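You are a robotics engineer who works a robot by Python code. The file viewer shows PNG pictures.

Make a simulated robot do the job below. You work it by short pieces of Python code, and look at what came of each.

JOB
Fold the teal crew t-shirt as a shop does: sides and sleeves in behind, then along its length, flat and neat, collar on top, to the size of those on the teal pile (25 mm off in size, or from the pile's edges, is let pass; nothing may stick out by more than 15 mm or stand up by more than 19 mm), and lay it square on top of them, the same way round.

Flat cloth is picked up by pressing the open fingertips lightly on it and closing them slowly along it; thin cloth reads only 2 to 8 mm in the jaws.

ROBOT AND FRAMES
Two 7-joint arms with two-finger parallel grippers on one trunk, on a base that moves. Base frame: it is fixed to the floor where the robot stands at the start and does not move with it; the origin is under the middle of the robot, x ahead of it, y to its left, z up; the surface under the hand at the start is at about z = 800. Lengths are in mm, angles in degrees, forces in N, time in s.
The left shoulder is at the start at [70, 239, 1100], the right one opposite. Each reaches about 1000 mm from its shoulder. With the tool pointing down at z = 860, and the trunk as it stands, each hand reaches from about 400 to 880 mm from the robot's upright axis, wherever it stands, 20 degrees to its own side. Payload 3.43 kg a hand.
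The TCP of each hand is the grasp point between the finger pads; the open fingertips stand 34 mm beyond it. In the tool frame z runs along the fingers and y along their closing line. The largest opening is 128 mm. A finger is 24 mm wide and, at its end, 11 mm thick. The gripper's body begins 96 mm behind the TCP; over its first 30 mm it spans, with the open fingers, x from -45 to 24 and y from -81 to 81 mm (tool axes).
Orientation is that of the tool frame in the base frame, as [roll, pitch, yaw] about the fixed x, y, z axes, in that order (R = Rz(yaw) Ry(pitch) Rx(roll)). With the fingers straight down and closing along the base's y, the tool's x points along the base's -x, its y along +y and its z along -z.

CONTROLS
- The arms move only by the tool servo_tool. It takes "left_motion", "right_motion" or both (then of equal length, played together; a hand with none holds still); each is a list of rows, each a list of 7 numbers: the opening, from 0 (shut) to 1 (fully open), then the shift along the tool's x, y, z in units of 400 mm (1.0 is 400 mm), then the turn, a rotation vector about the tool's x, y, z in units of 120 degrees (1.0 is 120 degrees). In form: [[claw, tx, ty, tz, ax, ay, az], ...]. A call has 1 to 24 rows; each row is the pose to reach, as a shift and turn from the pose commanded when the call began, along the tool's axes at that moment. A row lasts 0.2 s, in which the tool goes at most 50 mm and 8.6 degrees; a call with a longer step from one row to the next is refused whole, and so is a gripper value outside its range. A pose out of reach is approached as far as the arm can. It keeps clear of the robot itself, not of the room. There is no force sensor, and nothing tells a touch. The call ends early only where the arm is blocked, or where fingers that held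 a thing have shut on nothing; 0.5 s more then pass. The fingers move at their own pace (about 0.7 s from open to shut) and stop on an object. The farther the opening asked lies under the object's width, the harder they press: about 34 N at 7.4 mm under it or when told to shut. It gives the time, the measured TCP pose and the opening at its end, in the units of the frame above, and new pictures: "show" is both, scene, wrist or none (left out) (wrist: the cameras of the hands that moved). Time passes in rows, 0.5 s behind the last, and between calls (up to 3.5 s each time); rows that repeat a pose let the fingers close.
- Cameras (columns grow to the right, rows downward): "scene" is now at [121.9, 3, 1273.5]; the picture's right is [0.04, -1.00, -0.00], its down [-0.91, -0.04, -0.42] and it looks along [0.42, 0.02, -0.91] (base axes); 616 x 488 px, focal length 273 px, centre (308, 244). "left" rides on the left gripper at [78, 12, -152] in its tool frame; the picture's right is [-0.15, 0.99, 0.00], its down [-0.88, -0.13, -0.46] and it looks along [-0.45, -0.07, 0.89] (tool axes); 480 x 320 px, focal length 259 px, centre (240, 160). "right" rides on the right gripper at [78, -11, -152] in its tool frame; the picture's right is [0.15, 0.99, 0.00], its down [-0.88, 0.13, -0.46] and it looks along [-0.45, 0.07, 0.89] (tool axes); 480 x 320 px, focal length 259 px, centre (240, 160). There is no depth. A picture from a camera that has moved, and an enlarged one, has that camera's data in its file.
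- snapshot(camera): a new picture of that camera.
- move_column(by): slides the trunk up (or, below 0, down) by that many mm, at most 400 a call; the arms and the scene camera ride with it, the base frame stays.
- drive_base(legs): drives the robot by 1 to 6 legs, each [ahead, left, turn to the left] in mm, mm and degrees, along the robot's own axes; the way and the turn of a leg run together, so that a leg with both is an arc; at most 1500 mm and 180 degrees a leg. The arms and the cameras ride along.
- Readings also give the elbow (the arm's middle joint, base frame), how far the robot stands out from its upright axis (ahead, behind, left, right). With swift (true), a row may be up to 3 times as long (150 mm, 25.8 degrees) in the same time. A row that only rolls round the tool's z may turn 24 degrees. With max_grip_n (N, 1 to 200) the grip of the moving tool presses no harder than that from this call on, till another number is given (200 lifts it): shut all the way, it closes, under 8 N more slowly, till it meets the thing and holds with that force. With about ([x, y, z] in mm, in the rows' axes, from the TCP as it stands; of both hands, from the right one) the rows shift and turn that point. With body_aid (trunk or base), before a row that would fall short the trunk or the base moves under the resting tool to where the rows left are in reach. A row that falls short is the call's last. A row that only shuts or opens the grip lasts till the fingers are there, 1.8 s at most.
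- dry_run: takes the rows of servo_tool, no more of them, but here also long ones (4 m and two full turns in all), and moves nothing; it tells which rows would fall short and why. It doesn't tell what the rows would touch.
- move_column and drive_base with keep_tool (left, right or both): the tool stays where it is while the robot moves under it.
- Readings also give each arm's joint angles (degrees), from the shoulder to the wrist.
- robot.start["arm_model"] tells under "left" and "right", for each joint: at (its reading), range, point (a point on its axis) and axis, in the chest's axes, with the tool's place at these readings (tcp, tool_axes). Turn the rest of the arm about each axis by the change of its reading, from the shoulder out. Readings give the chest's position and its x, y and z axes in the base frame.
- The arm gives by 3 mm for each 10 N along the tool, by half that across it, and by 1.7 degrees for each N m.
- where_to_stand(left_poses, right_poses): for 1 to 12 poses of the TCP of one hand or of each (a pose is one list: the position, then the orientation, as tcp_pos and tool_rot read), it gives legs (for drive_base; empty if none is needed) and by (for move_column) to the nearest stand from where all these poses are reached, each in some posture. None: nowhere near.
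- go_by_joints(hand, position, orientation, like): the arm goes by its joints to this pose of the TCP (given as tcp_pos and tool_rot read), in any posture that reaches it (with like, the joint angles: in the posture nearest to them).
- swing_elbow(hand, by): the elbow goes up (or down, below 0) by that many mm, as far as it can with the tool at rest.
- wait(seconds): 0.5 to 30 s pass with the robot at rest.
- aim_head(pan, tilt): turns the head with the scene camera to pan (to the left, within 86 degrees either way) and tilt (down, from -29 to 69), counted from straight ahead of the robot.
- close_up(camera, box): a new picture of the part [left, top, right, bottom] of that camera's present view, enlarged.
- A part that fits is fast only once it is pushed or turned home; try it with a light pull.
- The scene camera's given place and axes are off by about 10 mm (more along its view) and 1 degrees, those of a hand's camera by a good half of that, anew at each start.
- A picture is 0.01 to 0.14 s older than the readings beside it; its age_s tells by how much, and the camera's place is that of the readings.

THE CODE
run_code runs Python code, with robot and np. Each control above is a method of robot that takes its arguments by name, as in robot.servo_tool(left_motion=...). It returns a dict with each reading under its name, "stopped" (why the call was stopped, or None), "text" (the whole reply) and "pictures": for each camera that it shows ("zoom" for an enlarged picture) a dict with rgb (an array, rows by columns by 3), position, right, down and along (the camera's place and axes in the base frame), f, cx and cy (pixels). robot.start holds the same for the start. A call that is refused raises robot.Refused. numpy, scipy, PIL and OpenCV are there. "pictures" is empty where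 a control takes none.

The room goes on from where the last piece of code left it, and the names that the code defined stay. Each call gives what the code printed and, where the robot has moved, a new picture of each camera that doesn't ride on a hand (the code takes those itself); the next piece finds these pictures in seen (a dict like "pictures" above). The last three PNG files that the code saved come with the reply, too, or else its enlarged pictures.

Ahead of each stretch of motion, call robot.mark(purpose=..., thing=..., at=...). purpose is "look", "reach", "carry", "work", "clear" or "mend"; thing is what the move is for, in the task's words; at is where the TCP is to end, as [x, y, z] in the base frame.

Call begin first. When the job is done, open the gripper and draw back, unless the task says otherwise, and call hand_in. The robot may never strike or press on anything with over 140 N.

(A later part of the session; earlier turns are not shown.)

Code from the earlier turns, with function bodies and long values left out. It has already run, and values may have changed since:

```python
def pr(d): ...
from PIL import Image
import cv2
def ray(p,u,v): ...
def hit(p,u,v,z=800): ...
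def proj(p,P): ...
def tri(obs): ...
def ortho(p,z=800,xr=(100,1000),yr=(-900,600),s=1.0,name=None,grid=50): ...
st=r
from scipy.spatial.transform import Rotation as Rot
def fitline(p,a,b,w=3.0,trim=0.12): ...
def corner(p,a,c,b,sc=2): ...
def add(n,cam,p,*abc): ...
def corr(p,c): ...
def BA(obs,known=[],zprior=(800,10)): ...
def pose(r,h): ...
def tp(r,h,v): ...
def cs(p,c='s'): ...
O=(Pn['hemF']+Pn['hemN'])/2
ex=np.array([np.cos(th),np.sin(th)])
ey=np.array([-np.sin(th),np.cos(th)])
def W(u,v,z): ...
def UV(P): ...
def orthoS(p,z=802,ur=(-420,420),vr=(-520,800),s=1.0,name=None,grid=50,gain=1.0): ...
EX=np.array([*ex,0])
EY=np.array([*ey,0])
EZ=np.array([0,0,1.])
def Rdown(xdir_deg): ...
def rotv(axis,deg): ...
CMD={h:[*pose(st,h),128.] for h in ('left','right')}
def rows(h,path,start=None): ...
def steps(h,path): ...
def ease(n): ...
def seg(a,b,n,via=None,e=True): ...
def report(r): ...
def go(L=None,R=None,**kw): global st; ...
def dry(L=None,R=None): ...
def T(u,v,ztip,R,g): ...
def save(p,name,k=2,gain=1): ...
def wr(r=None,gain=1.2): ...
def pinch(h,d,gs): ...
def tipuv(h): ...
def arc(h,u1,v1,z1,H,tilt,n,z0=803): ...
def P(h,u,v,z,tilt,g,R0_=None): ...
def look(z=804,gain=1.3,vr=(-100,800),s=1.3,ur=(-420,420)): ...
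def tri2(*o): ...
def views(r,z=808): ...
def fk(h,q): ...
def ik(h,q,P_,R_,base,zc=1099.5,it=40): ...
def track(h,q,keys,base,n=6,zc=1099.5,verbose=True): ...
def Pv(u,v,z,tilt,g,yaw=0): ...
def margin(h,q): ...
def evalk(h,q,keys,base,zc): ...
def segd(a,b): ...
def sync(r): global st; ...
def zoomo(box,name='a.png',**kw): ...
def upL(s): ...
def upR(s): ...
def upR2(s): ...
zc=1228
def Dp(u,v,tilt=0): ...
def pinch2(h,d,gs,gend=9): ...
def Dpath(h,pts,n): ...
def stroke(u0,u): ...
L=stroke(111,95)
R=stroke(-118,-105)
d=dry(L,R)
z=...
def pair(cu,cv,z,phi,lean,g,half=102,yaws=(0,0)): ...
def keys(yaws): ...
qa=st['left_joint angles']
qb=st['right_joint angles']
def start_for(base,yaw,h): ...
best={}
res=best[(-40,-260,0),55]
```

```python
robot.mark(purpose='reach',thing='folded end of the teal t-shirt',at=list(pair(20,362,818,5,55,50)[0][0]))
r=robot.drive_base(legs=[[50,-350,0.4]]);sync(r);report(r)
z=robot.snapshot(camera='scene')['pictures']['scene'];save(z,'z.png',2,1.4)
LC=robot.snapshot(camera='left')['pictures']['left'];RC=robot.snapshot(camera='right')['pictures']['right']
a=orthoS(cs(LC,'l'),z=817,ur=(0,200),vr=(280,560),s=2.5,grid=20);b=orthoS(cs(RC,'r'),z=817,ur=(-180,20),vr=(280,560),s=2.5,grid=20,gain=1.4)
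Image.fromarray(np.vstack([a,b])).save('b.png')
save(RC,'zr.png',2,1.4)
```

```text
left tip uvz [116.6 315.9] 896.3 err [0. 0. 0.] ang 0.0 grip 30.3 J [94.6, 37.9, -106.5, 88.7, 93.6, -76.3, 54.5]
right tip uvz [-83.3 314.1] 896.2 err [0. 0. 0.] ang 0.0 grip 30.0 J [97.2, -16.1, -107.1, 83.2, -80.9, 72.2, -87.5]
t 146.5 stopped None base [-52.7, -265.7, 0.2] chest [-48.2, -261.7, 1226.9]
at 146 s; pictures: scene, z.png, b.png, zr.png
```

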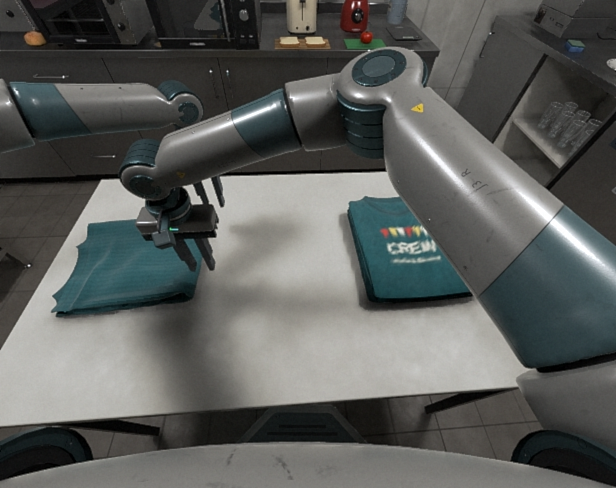

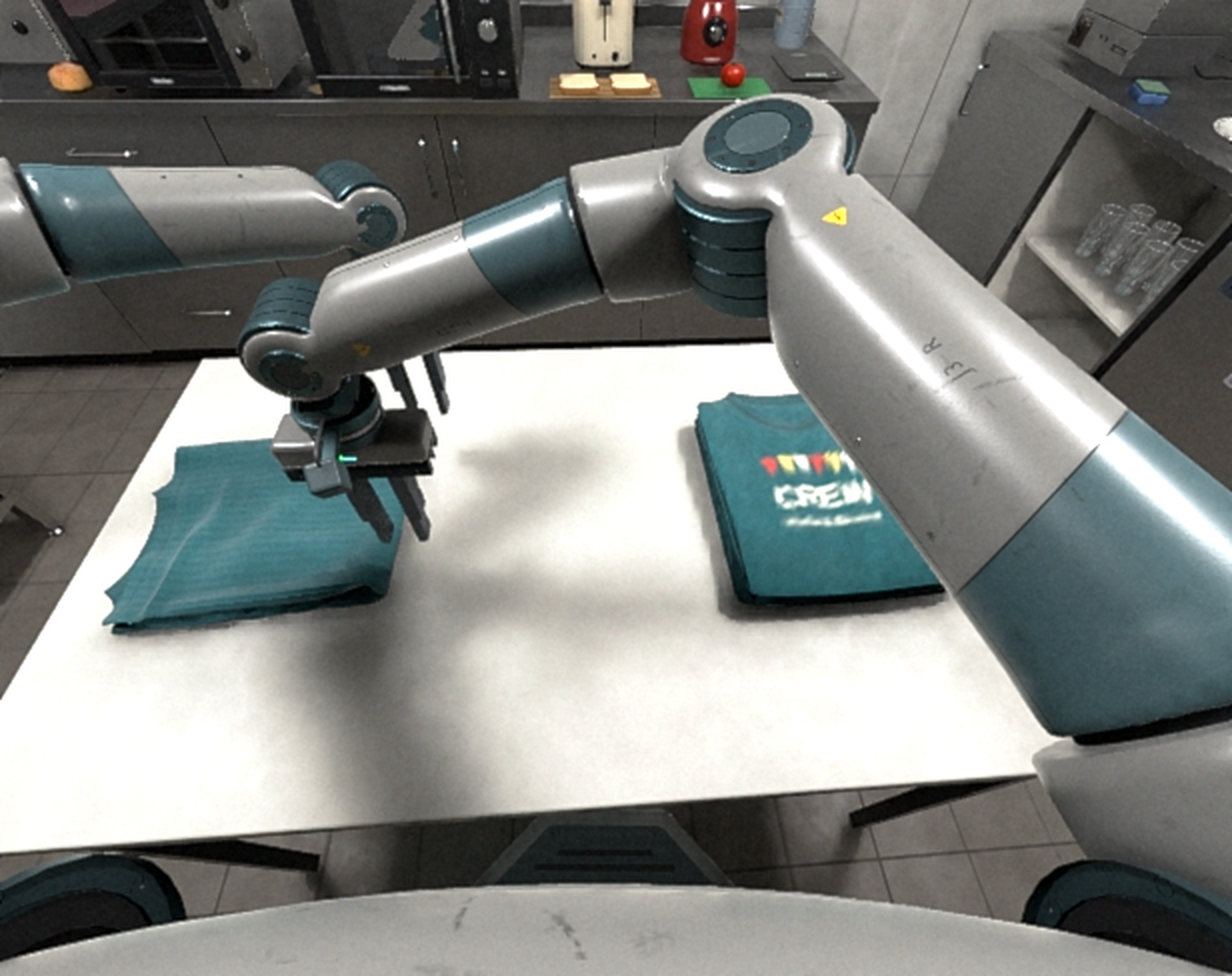

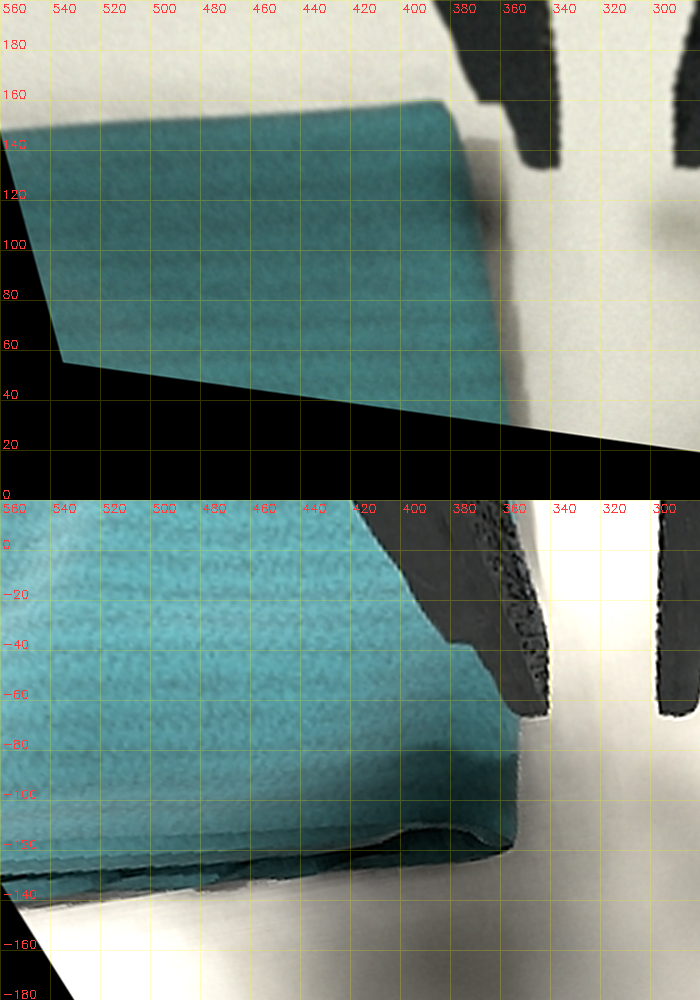

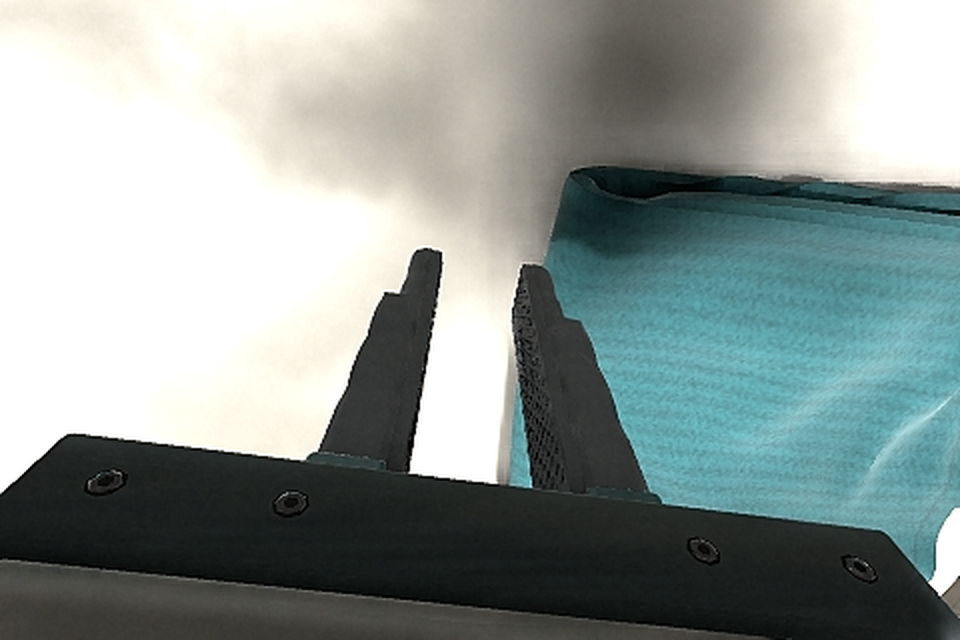

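```python
phi=5.4;A=np.cos(np.radians(phi))*EX+np.sin(np.radians(phi))*EY;B=np.cross(EZ,A)
APX={'left':W(124,373,0),'right':W(-86,353,0)}
def pickpose(h,db,zq,g,lean=55):
    R_=rotv(A,lean)@Rdown(phi);c=B*np.cos(np.radians(lean))+EZ*np.sin(np.radians(lean))
    t=APX[h]+B*db+EZ*zq+c*g/2
    return [t-34*R_[:,2],R_,g]
paths={}
for h,sg in (('left',1),('right',-1)):
    g=pickpose(h,-22,815,44);t0=CMD[h][0]+34*CMD[h][1][:,2];t1=g[0]+34*g[1][:,2];out=[]
    R_s=CMD[h][1];dR=Rot.from_matrix(R_s@Rdown(180).T).as_rotvec()
    for s in np.arange(1,25)/24:
        R_=Rot.from_rotvec(dR*(1-s)).as_matrix()@rotv(A,55*s**1.3)@Rdown(180-(180-phi)*s)
        e=s*s*(3-2*s)
        t=t0+(t1-t0)*e**1.5+sg*A*18*np.sin(np.pi*s)-B*8*np.sin(np.pi*s)
        out.append([t-34*R_[:,2],R_,30+14*s])
    paths[h]=out
L,R=paths['left'],paths['right']
print(steps('left',L),steps('right',R));d=dry(L,R)
if 'every row' in d['text']:
    r=go(L,R,show='wrist')
    save(r['pictures']['left'],'zl.png',2,1.3);save(r['pictures']['right'],'zr.png',2,1.4)
    z=robot.close_up(camera='scene',box=[40,180,280,340])['pictures']['zoom'];save(z,'z.png',2,1.6)
```

```text
(np.float64(5.9), np.float64(7.9)) (np.float64(5.7), np.float64(7.9))
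every row is in reach
left tip uvz [124.6 362.6] 833.5 err [-0.1 -1.2  0.3] ang 0.4 grip 42.2 J [86.1, 7.1, -128.9, 59.7, 81.6, -103.5, -116.6]
right tip uvz [-84.8 342.9] 833.5 err [ 0.3 -0.8  0.5] ang 0.2 grip 44.8 J [68.1, 10.1, -99.2, 95.6, -94.6, 26.3, 67.1]
t 152.8 stopped None base [-52.8, -266.0, 0.1] chest [-47.5, -265.8, 1227.0]
at 153 s; pictures: scene, zl.png, zr.png, z.png
```

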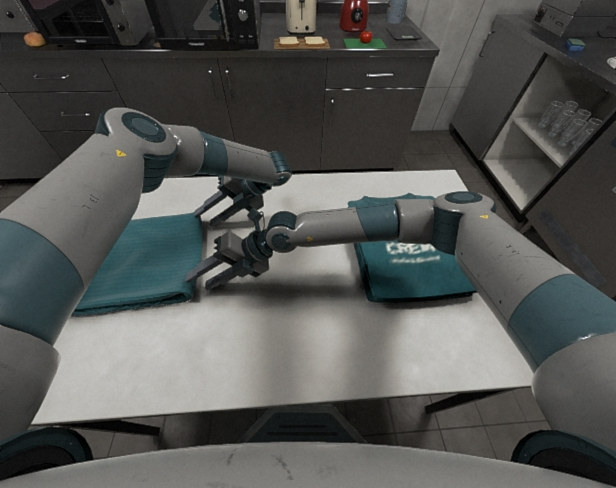

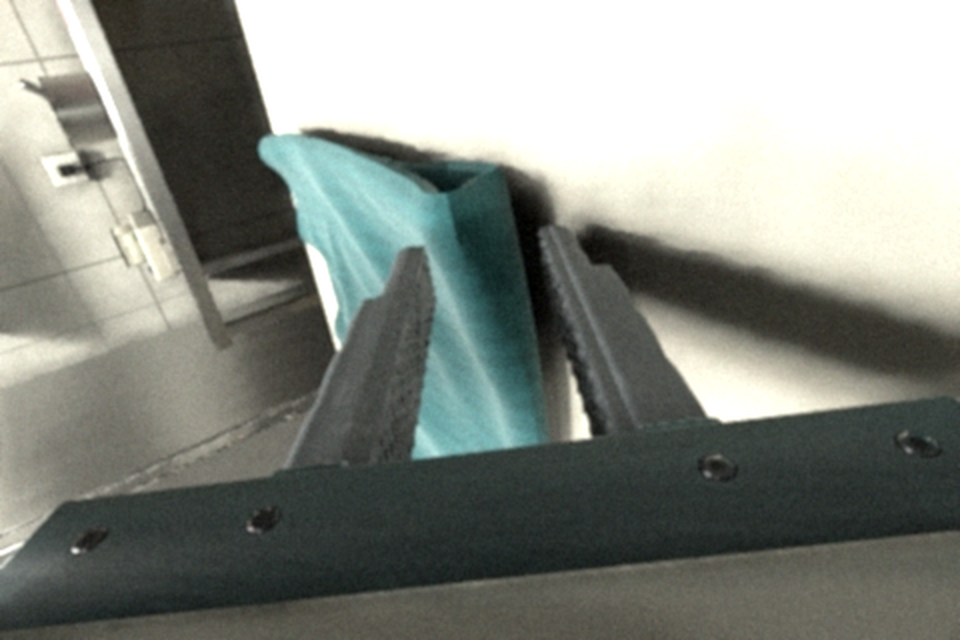

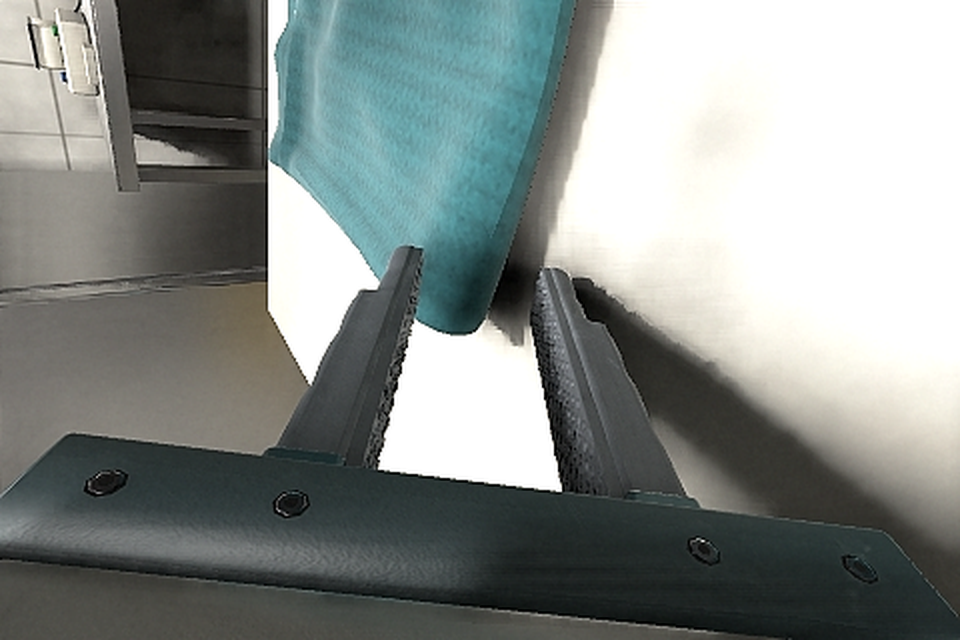

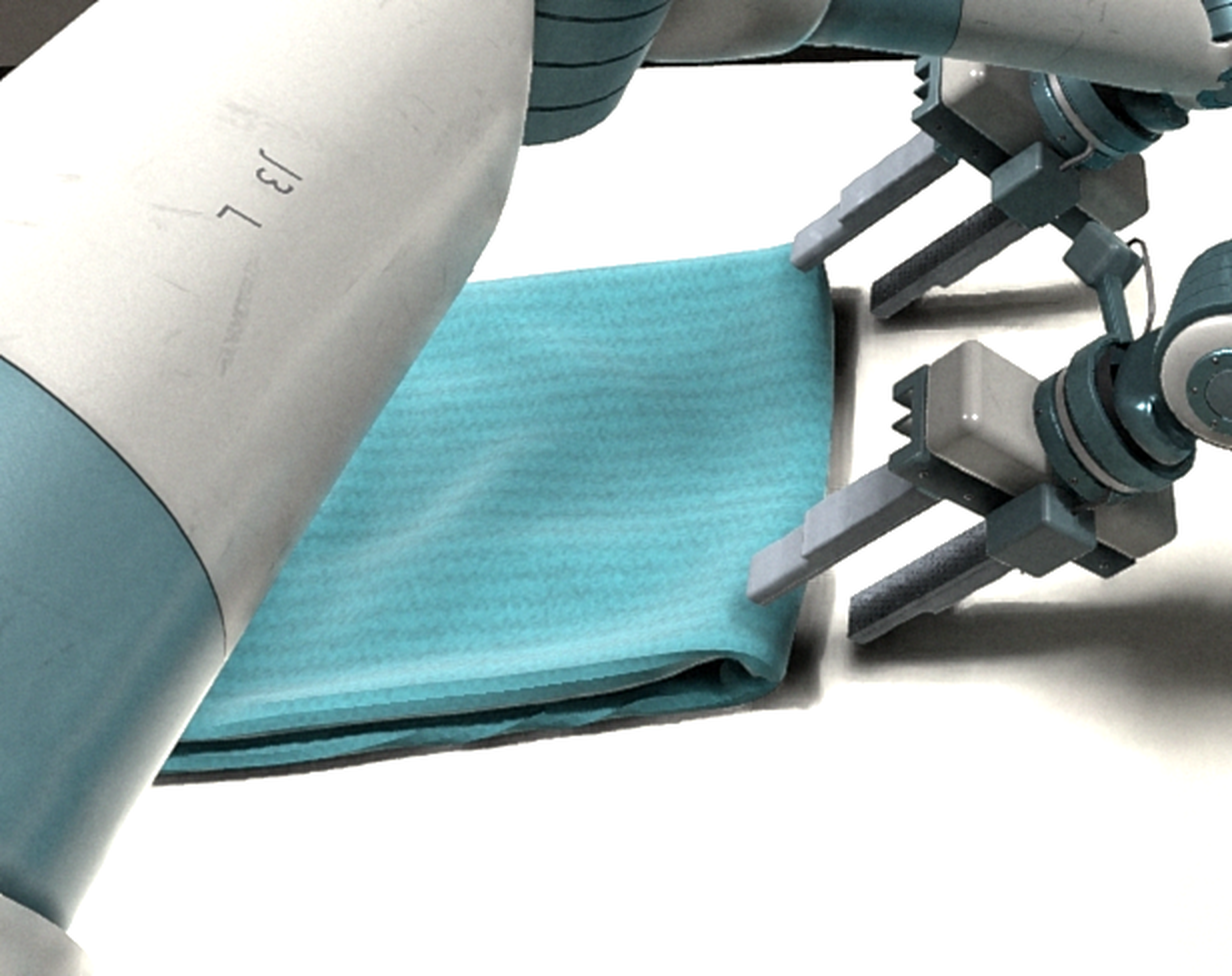

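```python
print('near top',tri2((cs(z),733,654),(cs(RC,'r'),622,201)))
print('near apex',tri2((cs(z),782,682),(cs(RC,'r'),572,175)))
pl=cs(r['pictures']['left'],'l')
for nm,(u,v) in {'far top':(442,192),'far low':(497,166)}.items():
    o,d=ray(pl,u/2,v/2);k=(156-UV(o)[0])/(d[:2]@ex);X=o+k*d;print(nm,UV(X).round(1),X[2].round(1))
L=seg(CMD['left'],pickpose('left',-8,809,44),3,e=False);L+=seg(L[-1],pickpose('left',8,808.3,44),3,e=False)
R=seg(CMD['right'],pickpose('right',-8,809,44),3,e=False);R+=seg(R[-1],pickpose('right',8,808.1,44),3,e=False)
d=dry(L,R)
if 'every row' in d['text']:
    r=go(L,R,show='wrist')
    wr()
    z=robot.close_up(camera='scene',box=[140,195,260,320])['pictures']['zoom'];save(z,'z.png',2,1.6)
```

```text
near top (array([-110.7,  377.2]), np.float64(831.1), [array([-3.7,  1. ]), array([-3.4,  0.5])])
near apex (array([-116.6,  356.4]), np.float64(812.9), [array([-0.4,  0.2]), array([-0.4,  0.1])])
far top [156.  367.7] 844.1
far low [156.  377.5] 812.7
every row is in reach
left tip uvz [122.  391.7] 827.4 err [ 0.1 -2.   0.9] ang 0.4 grip 42.5 J [86.8, 9.9, -130.9, 62.6, 81.5, -101.3, -116.0]
right tip uvz [-87.6 370.8] 828.2 err [ 0.4 -2.7  2.2] ang 0.2 grip 44.8 J [67.4, 6.4, -99.3, 92.6, -96.6, 26.4, 69.3]
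t 154.6 stopped None base [-52.8, -266.0, 0.1] chest [-47.8, -266.2, 1226.8]
at 155 s; pictures: scene, w.png, z.png
```

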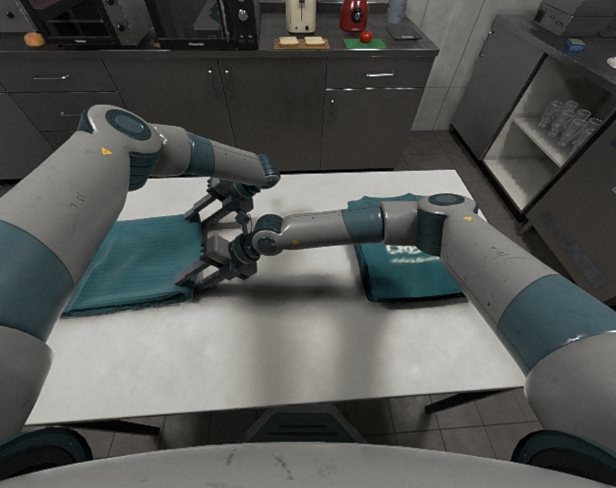

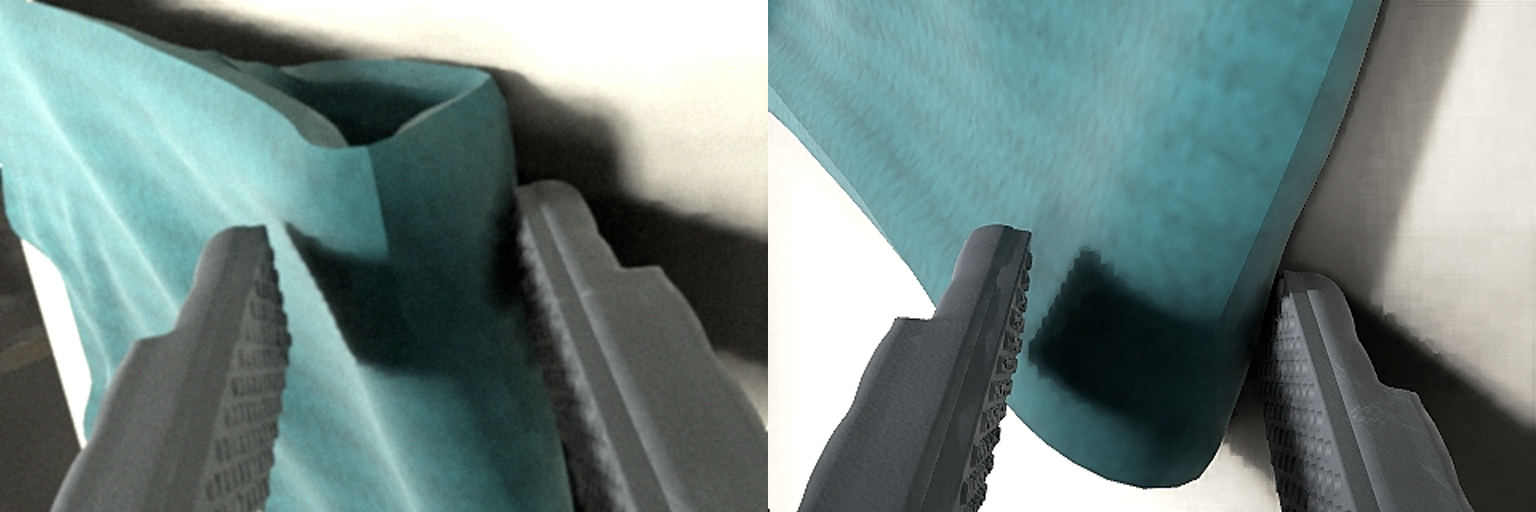

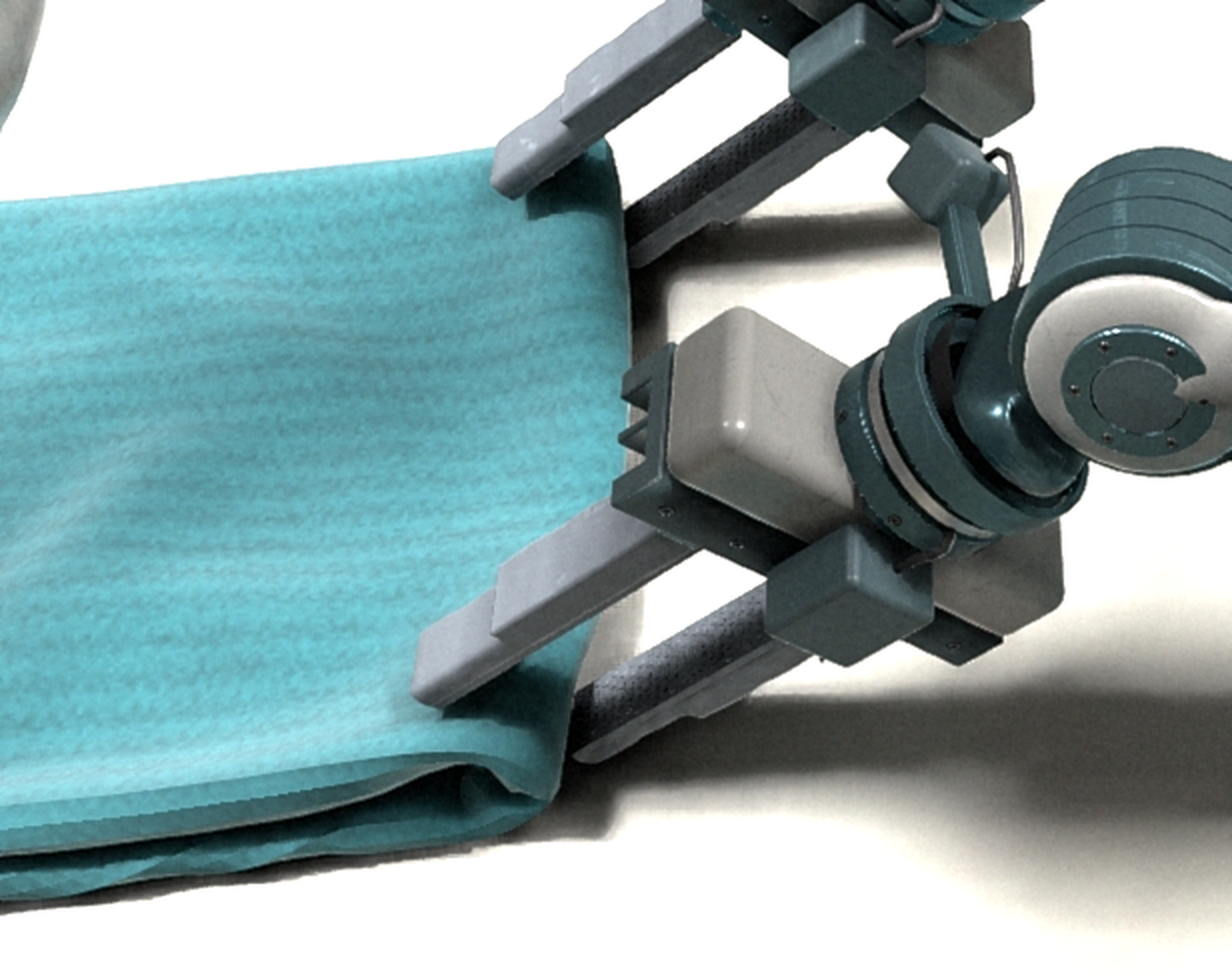

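```python
import inspect
print(A,B,phi,APX)
print(CMD)
wr()
```

```text
[0.98561511 0.16900547 0.        ] [-0.16900547  0.98561511  0.        ] 5.4 {'left': array([618.45653248,  45.41764542,   0.        ]), 'right': array([410.56594432,   9.61955395,   0.        ])}
{'left': [array([619.6788625 ,  38.28919603, 845.82294381]), array([[ 0.98561511,  0.09693755, -0.13844118],
       [ 0.16900547, -0.5653256 ,  0.80736863],
       [ 0.        , -0.81915204, -0.57357644]]), np.float64(44.0)], 'right': [array([411.78827433,   2.49110457, 845.62294381]), array([[ 0.98561511,  0.09693755, -0.13844118],
       [ 0.16900547, -0.5653256 ,  0.80736863],
       [ 0.        , -0.81915204, -0.57357644]]), np.float64(44.0)]}
at 155 s; pictures: w.png
```

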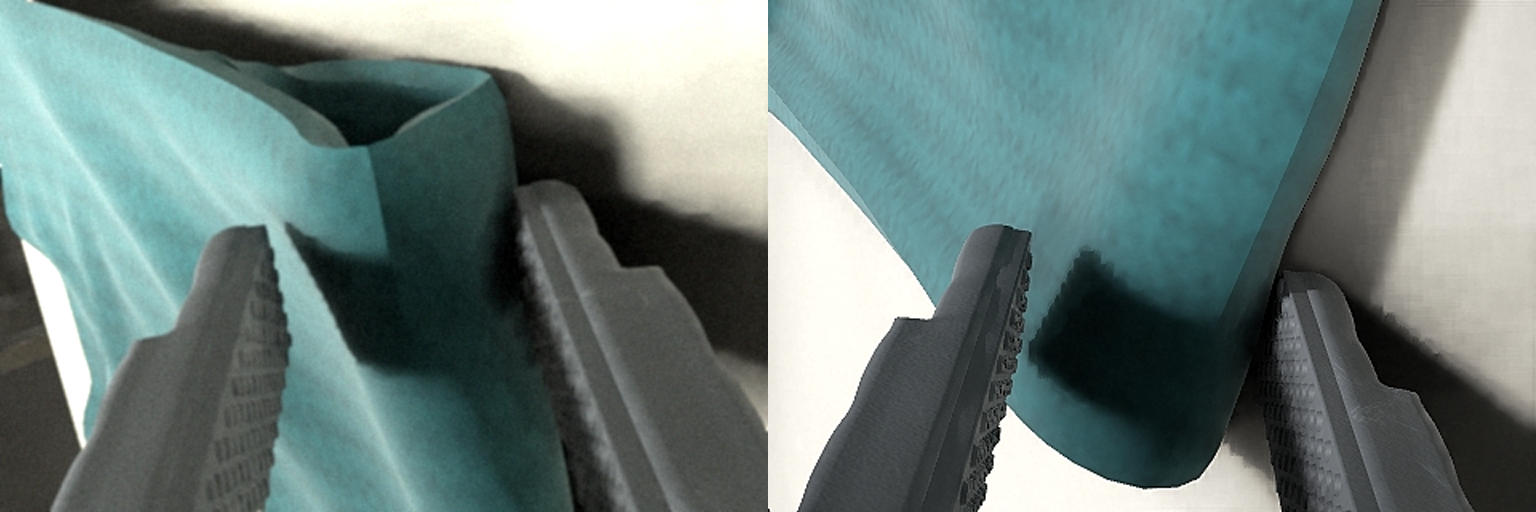

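```python
robot.mark(purpose='reach',thing='fold end of the teal t-shirt',at=pickpose('left',12,811,0)[0].tolist())
ks=[(10,808.5,39),(11.5,809,32),(12.5,809.5,25),(13,810,18),(13,811,12),(13,812,6),(13,813,0),(13,813,0)]
L=[pickpose('left',*k) for k in ks];R=[pickpose('right',*k) for k in ks]
print(steps('left',L),steps('right',R))
r=go(L,R,show='none')
wr()
S=look(z=810,vr=(200,800),ur=(-300,300),s=1.6)
```

```text
(np.float64(2.8), np.float64(0.0)) (np.float64(2.8), np.float64(0.0))
left tip uvz [122.4 384.6] 814.5 err [-0.2 -1.5  1.3] ang 0.5 grip 8.1 J [85.0, 8.5, -130.7, 59.8, 81.1, -101.1, -116.4]
right tip uvz [-87.4 365.2] 814.0 err [-0.1 -0.9  0.9] ang 0.3 grip 8.1 J [65.8, 7.1, -99.3, 91.6, -94.6, 25.8, 65.5]
t 156.4 stopped None base [-52.8, -266.0, 0.2] chest [-48.0, -265.7, 1226.9]
at 156 s; pictures: scene, w.png, a.png
```

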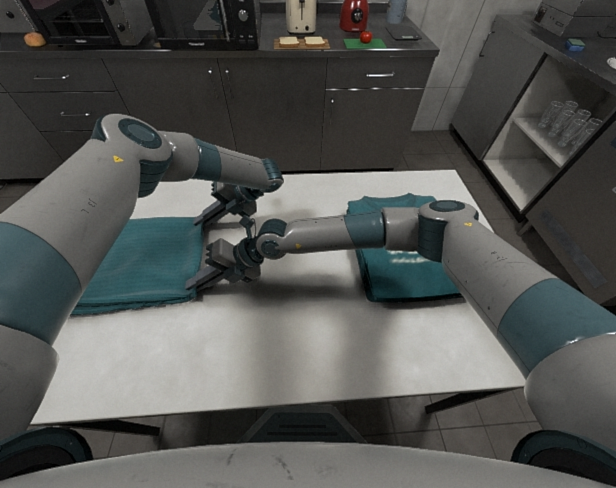

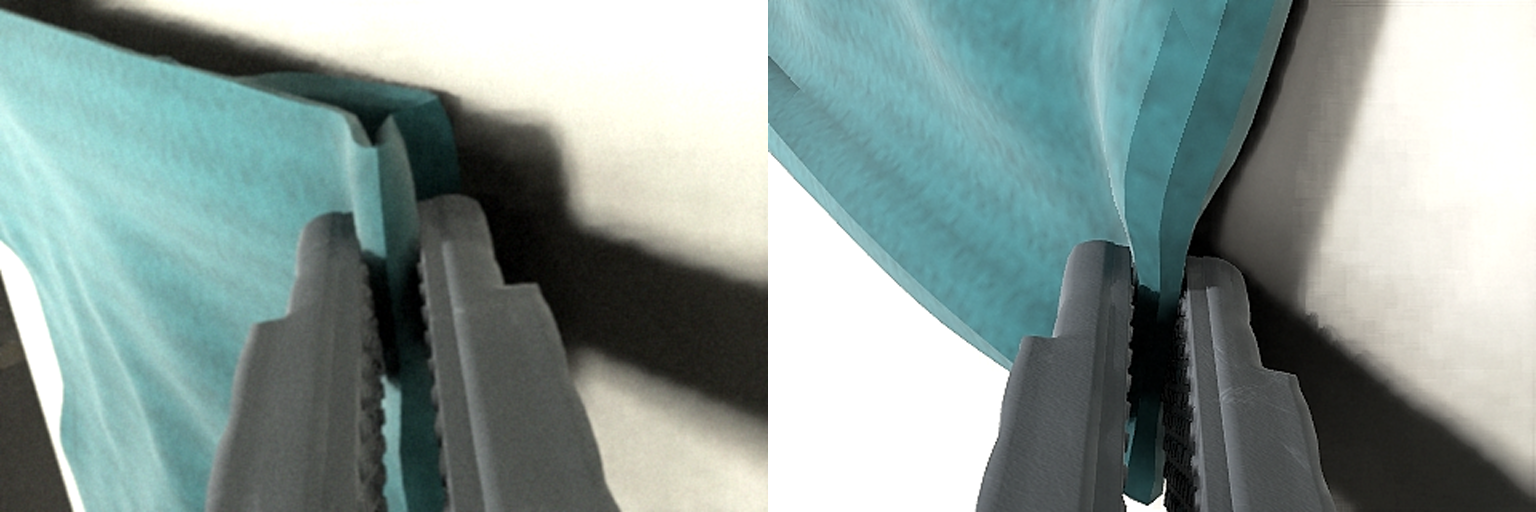

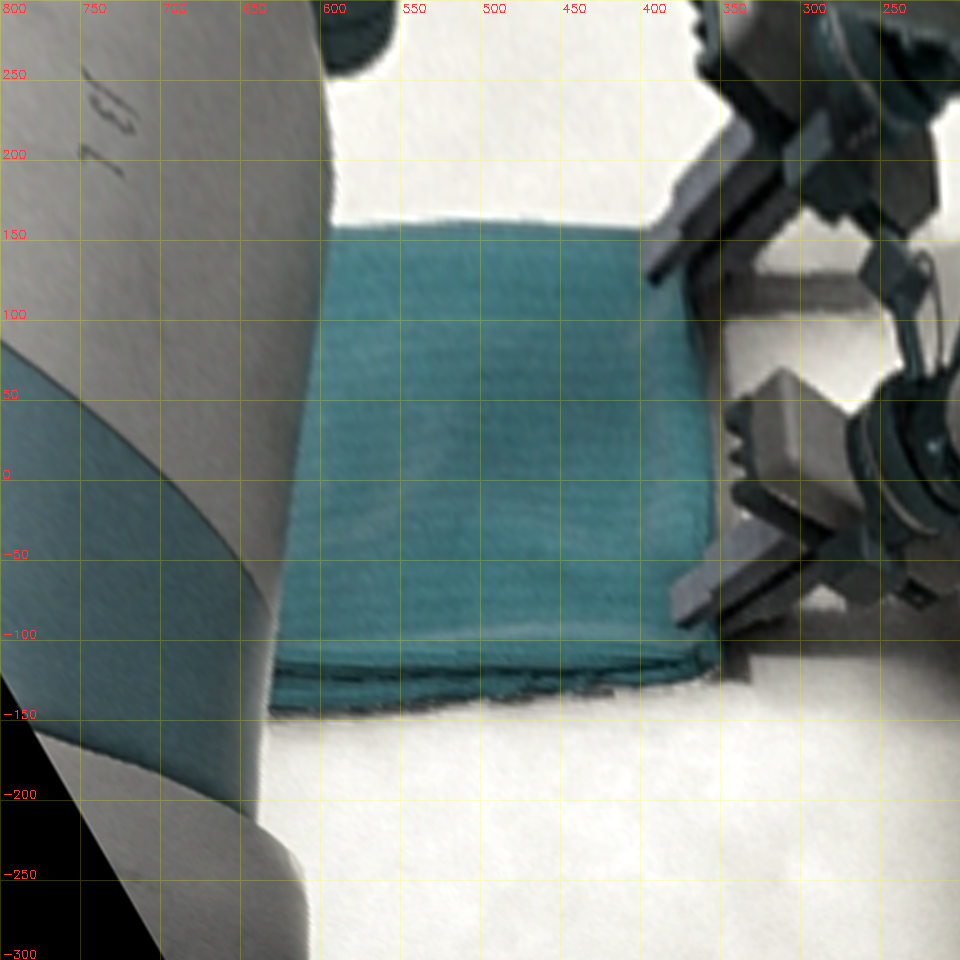

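```python
from scipy.interpolate import PchipInterpolator
tl=np.array(tipuv('left'));tr=np.array(tipuv('right'));print(tl,tr)
c0=(tl+tr)/2;half0=np.linalg.norm(tl-tr)/2;print(c0,half0,np.degrees(np.arctan2(tl[1]-tr[1],tl[0]-tr[0])))
p0=pair(*c0,5.4,55,0,half0);print([ (p0[i][0]-CMD[h][0]).round(2) for i,h in enumerate(('left','right'))])
def ppath(keys,ts,n,half,e=True):
    f=PchipInterpolator(ts,np.array(keys,float))
    ss=ease(n) if e else np.arange(1,n+1)/n
    ps=[pair(*f(min(s,1)*ts[-1]),half=half) for s in ss]
    return [p[0] for p in ps],[p[1] for p in ps]
keys=[(*c0,5.4,55,0),(30,352,1020,7,27,0),(48,300,1165,17,8,0),(64,228,1212,42,-2,0),(90,100,1215,90,-10,0)]
ts=[0,.27,.5,.68,1]
L,R=ppath(keys,ts,24,half0+0.5)
print(steps('left',L),steps('right',R))
d=dry(L,R)
print(ease(24).round(3))
```

```text
[122.77659193 385.94230554 813.        ] [-87.22340807 365.94230554 813.        ]
[ 17.77659193 375.94230554 813.        ] 105.47511554864494 5.440332031005491
[array([ 0.01, -0.07,  0.  ]), array([-0.01,  0.07,  0.  ])]
(np.float64(40.3), np.float64(9.1)) (np.float64(42.1), np.float64(9.1))
every row is in reach
[0.017 0.04  0.068 0.102 0.14  0.183 0.229 0.279 0.332 0.387 0.443 0.5
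 0.557 0.613 0.668 0.721 0.771 0.817 0.86  0.898 0.932 0.96  0.983 1.   ]
at 156 s; pictures: scene
```

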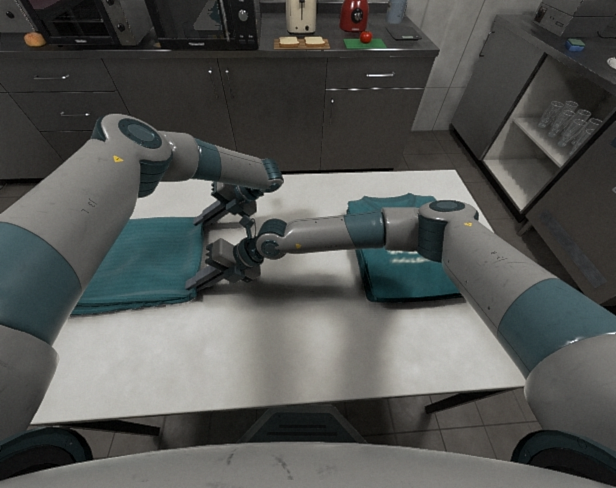

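```python
half=half0+0.5
keys=[(*c0,5.4,55,0),(30,352,1000,6.5,29,0),(44,312,1150,13,10,0)]
L,R=ppath(keys,[0,.55,1],17,half)
print(steps('left',L),steps('right',R))
d=dry(L,R)
if 'every row' in d['text']:
    robot.mark(purpose='carry',thing='folded teal t-shirt',at=L[-1][0].tolist())
    r=go(L,R,show='both')
    ims=[cv2.resize(np.clip(r['pictures'][h]['rgb']*1.2,0,255).astype(np.uint8),None,fx=1.6,fy=1.6,interpolation=cv2.INTER_CUBIC) for h in ('left','right')]
    Image.fromarray(np.hstack(ims)).save('w.png')
    z=robot.close_up(camera='scene',box=[20,40,320,340])['pictures']['zoom'];save(z,'z.png',1,1.3)
```

```text
(np.float64(28.4), np.float64(3.7)) (np.float64(28.5), np.float64(3.7))
every row is in reach
left tip uvz [147.  333.5] 1150.8 err [-0.  -2.4  0.8] ang 0.2 grip 7.8 J [114.7, 28.5, -105.4, 70.4, 105.5, -102.7, -123.8]
right tip uvz [-59.1 285.2] 1150.1 err [ 0.4 -2.9  0.1] ang 0.1 grip 7.8 J [111.7, -4.6, -87.3, 82.5, -65.5, 83.9, 71.0]
t 161.2 stopped None base [-52.8, -266.0, 0.1] chest [-47.5, -264.6, 1227.3]
at 162 s; pictures: scene, w.png, z.png
```

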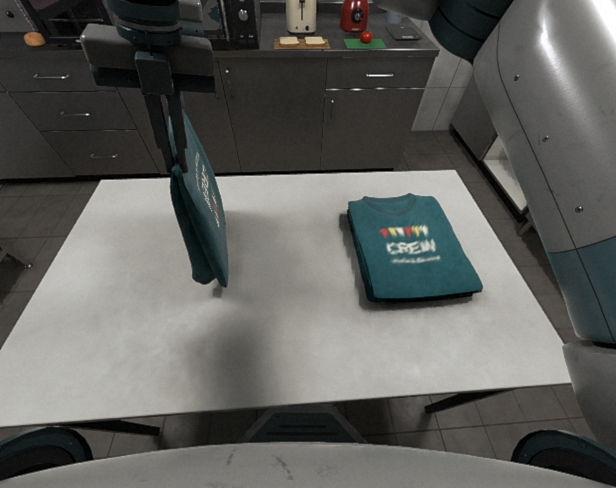

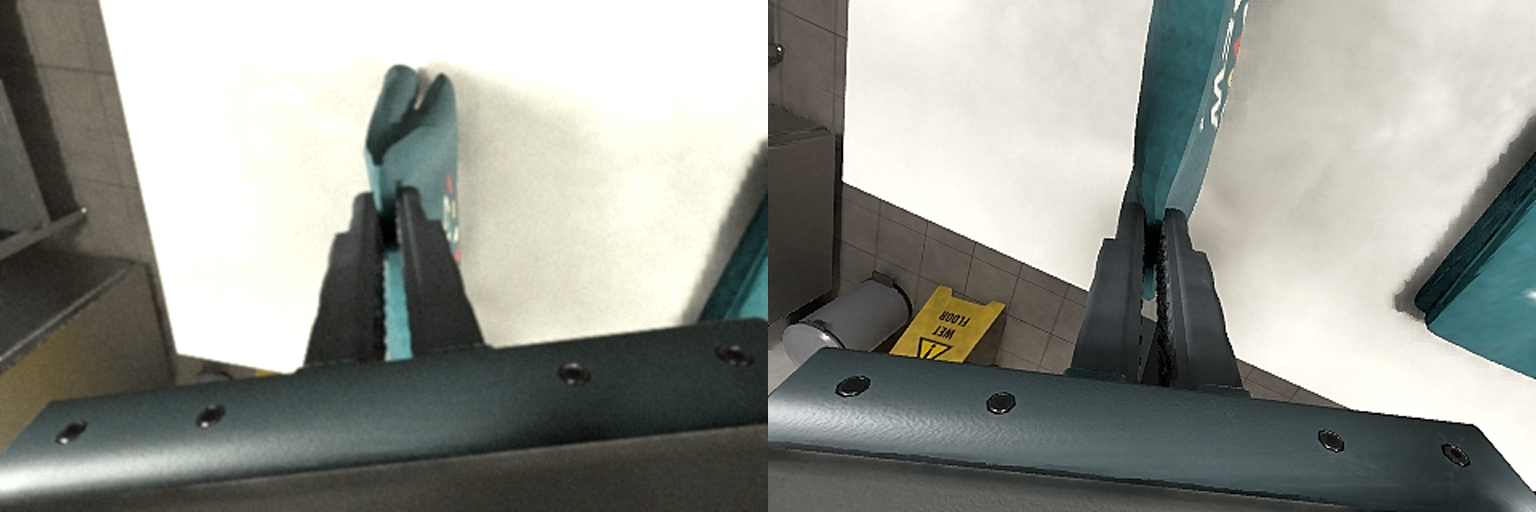

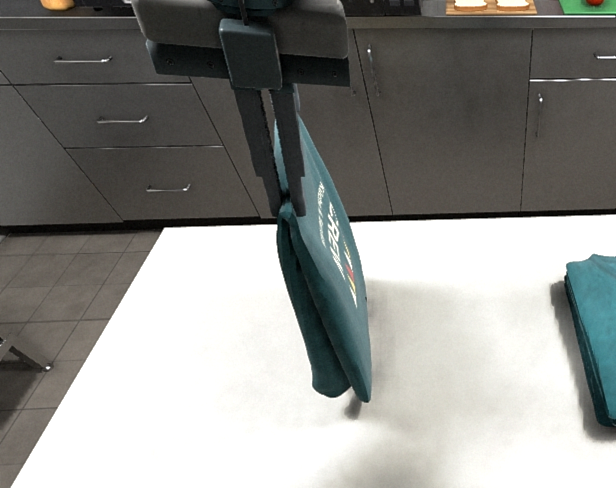

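```python
keys=[(44,312,1150,13,10,0),(60,250,1208,35,0,0),(90,100,1215,90,-10,0)]
L,R=ppath(keys,[0,.38,1],20,half)
print(steps('left',L),steps('right',R))
d=dry(L,R)
def wr2(r,gain=1.2):
    ims=[cv2.resize(np.clip(r['pictures'][h]['rgb']*gain,0,255).astype(np.uint8),None,fx=1.6,fy=1.6,interpolation=cv2.INTER_CUBIC) for h in ('left','right')]
    Image.fromarray(np.hstack(ims)).save('w.png')
if 'every row' in d['text']:
    robot.mark(purpose='carry',thing='folded teal t-shirt',at=L[-1][0].tolist())
    r=go(L,R,show='both');wr2(r)
    z=robot.close_up(camera='scene',box=[100,0,500,320])['pictures']['zoom'];save(z,'z.png',1.5,1.4)
```

```text
(np.float64(13.2), np.float64(5.8)) (np.float64(23.9), np.float64(5.8))
every row is in reach
left tip uvz [ 89.1 202.4] 1214.7 err [-0.6 -3.7 -0.3] ang 0.2 grip 7.4 J [126.9, 26.4, -107.6, 88.7, 113.6, -86.7, -28.1]
right tip uvz [89.9 -9.6] 1214.3 err [ 0.1 -3.8 -0.7] ang 0.4 grip 7.8 J [113.2, 20.6, -86.4, 82.5, -78.6, 98.6, -30.6]
t 167.3 stopped None base [-52.8, -266.0, 0.1] chest [-47.7, -266.0, 1226.4]
Traceback (most recent call last):
  File "code70", line 11, in <module>
    z=robot.close_up(camera='scene',box=[100,0,500,320])['pictures']['zoom'];save(z,'z.png',1.5,1.4)
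                                                                             ~~~~^^^^^^^^^^^^^^^^^^^
  File "code10", line 8, in save
    Image.fromarray(im).resize((im.shape[1]*k,im.shape[0]*k),Image.LANCZOS).save(name)
    ~~~~~~~~~~~~~~~~~~~~~~~~~~^^^^^^^^^^^^^^^^^^^^^^^^^^^^^^^^^^^^^^^^^^^^^
TypeError: 'float' object cannot be interpreted as an integer
at 168 s; pictures: scene, w.png
```

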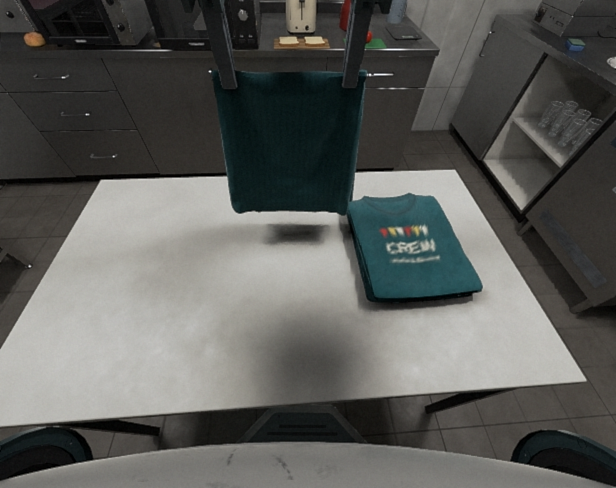

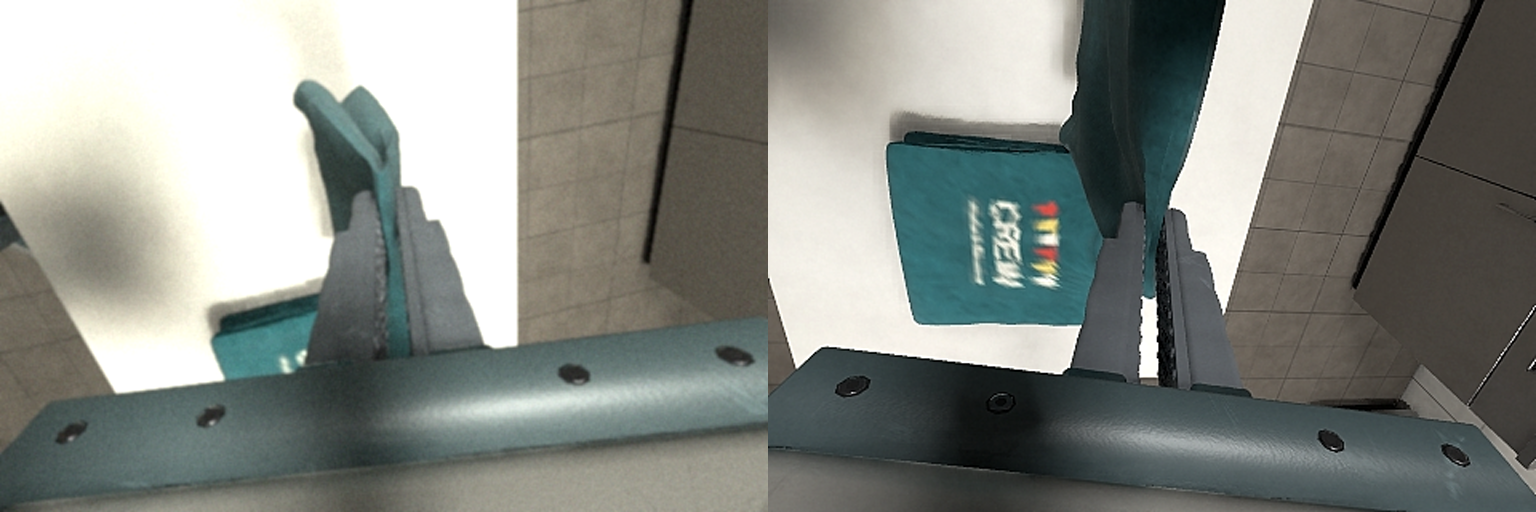

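```python
z=robot.close_up(camera='scene',box=[180,40,420,250])['pictures']['zoom'];save(z,'z.png',2,1.8)
S=robot.snapshot(camera='scene')['pictures']['scene']
def vplane(p,u,vr,zr,s,name,gain=1.5,grid=50):
    vs=vr[1]-(np.arange(int((vr[1]-vr[0])*s))+.5)/s; zs=zr[1]-(np.arange(int((zr[1]-zr[0])*s))+.5)/s
    Z,V=np.meshgrid(zs,vs,indexing='ij')
    Pp=np.concatenate([O+u*ex+V[...,None]*ey,Z[...,None]],-1)
    uv=proj(p,Pp).astype(np.float32)
    im=cv2.remap(p['rgb'],uv[...,0]-0.5,uv[...,1]-0.5,cv2.INTER_CUBIC)
    im=np.ascontiguousarray(np.clip(im*gain,0,255).astype(np.uint8));ov=im.copy()
    xs=range(int(np.ceil(zr[0]/grid))*grid,zr[1]+1,grid); ys=range(int(np.ceil(vr[0]/grid))*grid,vr[1]+1,grid)
    for x in xs: rr=int(round((zr[1]-x)*s)); cv2.line(ov,(0,rr),(im.shape[1],rr),(255,255,0),1)
    for y in ys: c=int(round((vr[1]-y)*s)); cv2.line(ov,(c,0),(c,im.shape[0]),(255,255,0),1)
    im=cv2.addWeighted(ov,0.2,im,0.8,0)
    for x in xs: rr=int(round((zr[1]-x)*s)); cv2.putText(im,str(x),(2,rr-2),0,0.4,(255,60,60),1)
    for y in ys: c=int(round((vr[1]-y)*s)); cv2.putText(im,str(y),(c+2,12),0,0.4,(255,60,60),1)
    Image.fromarray(im).save(name)
vplane(cs(z),92,(-100,300),(800,1280),2,'a.png',gain=2)
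z2=robot.close_up(camera='scene',box=[330,175,500,315])['pictures']['zoom']
orthoS(cs(z2),z=854,ur=(-230,260),vr=(-420,0),s=2,name='b.png',gain=1.6)
```

```text
at 168 s; pictures: z.png, a.png, b.png
```

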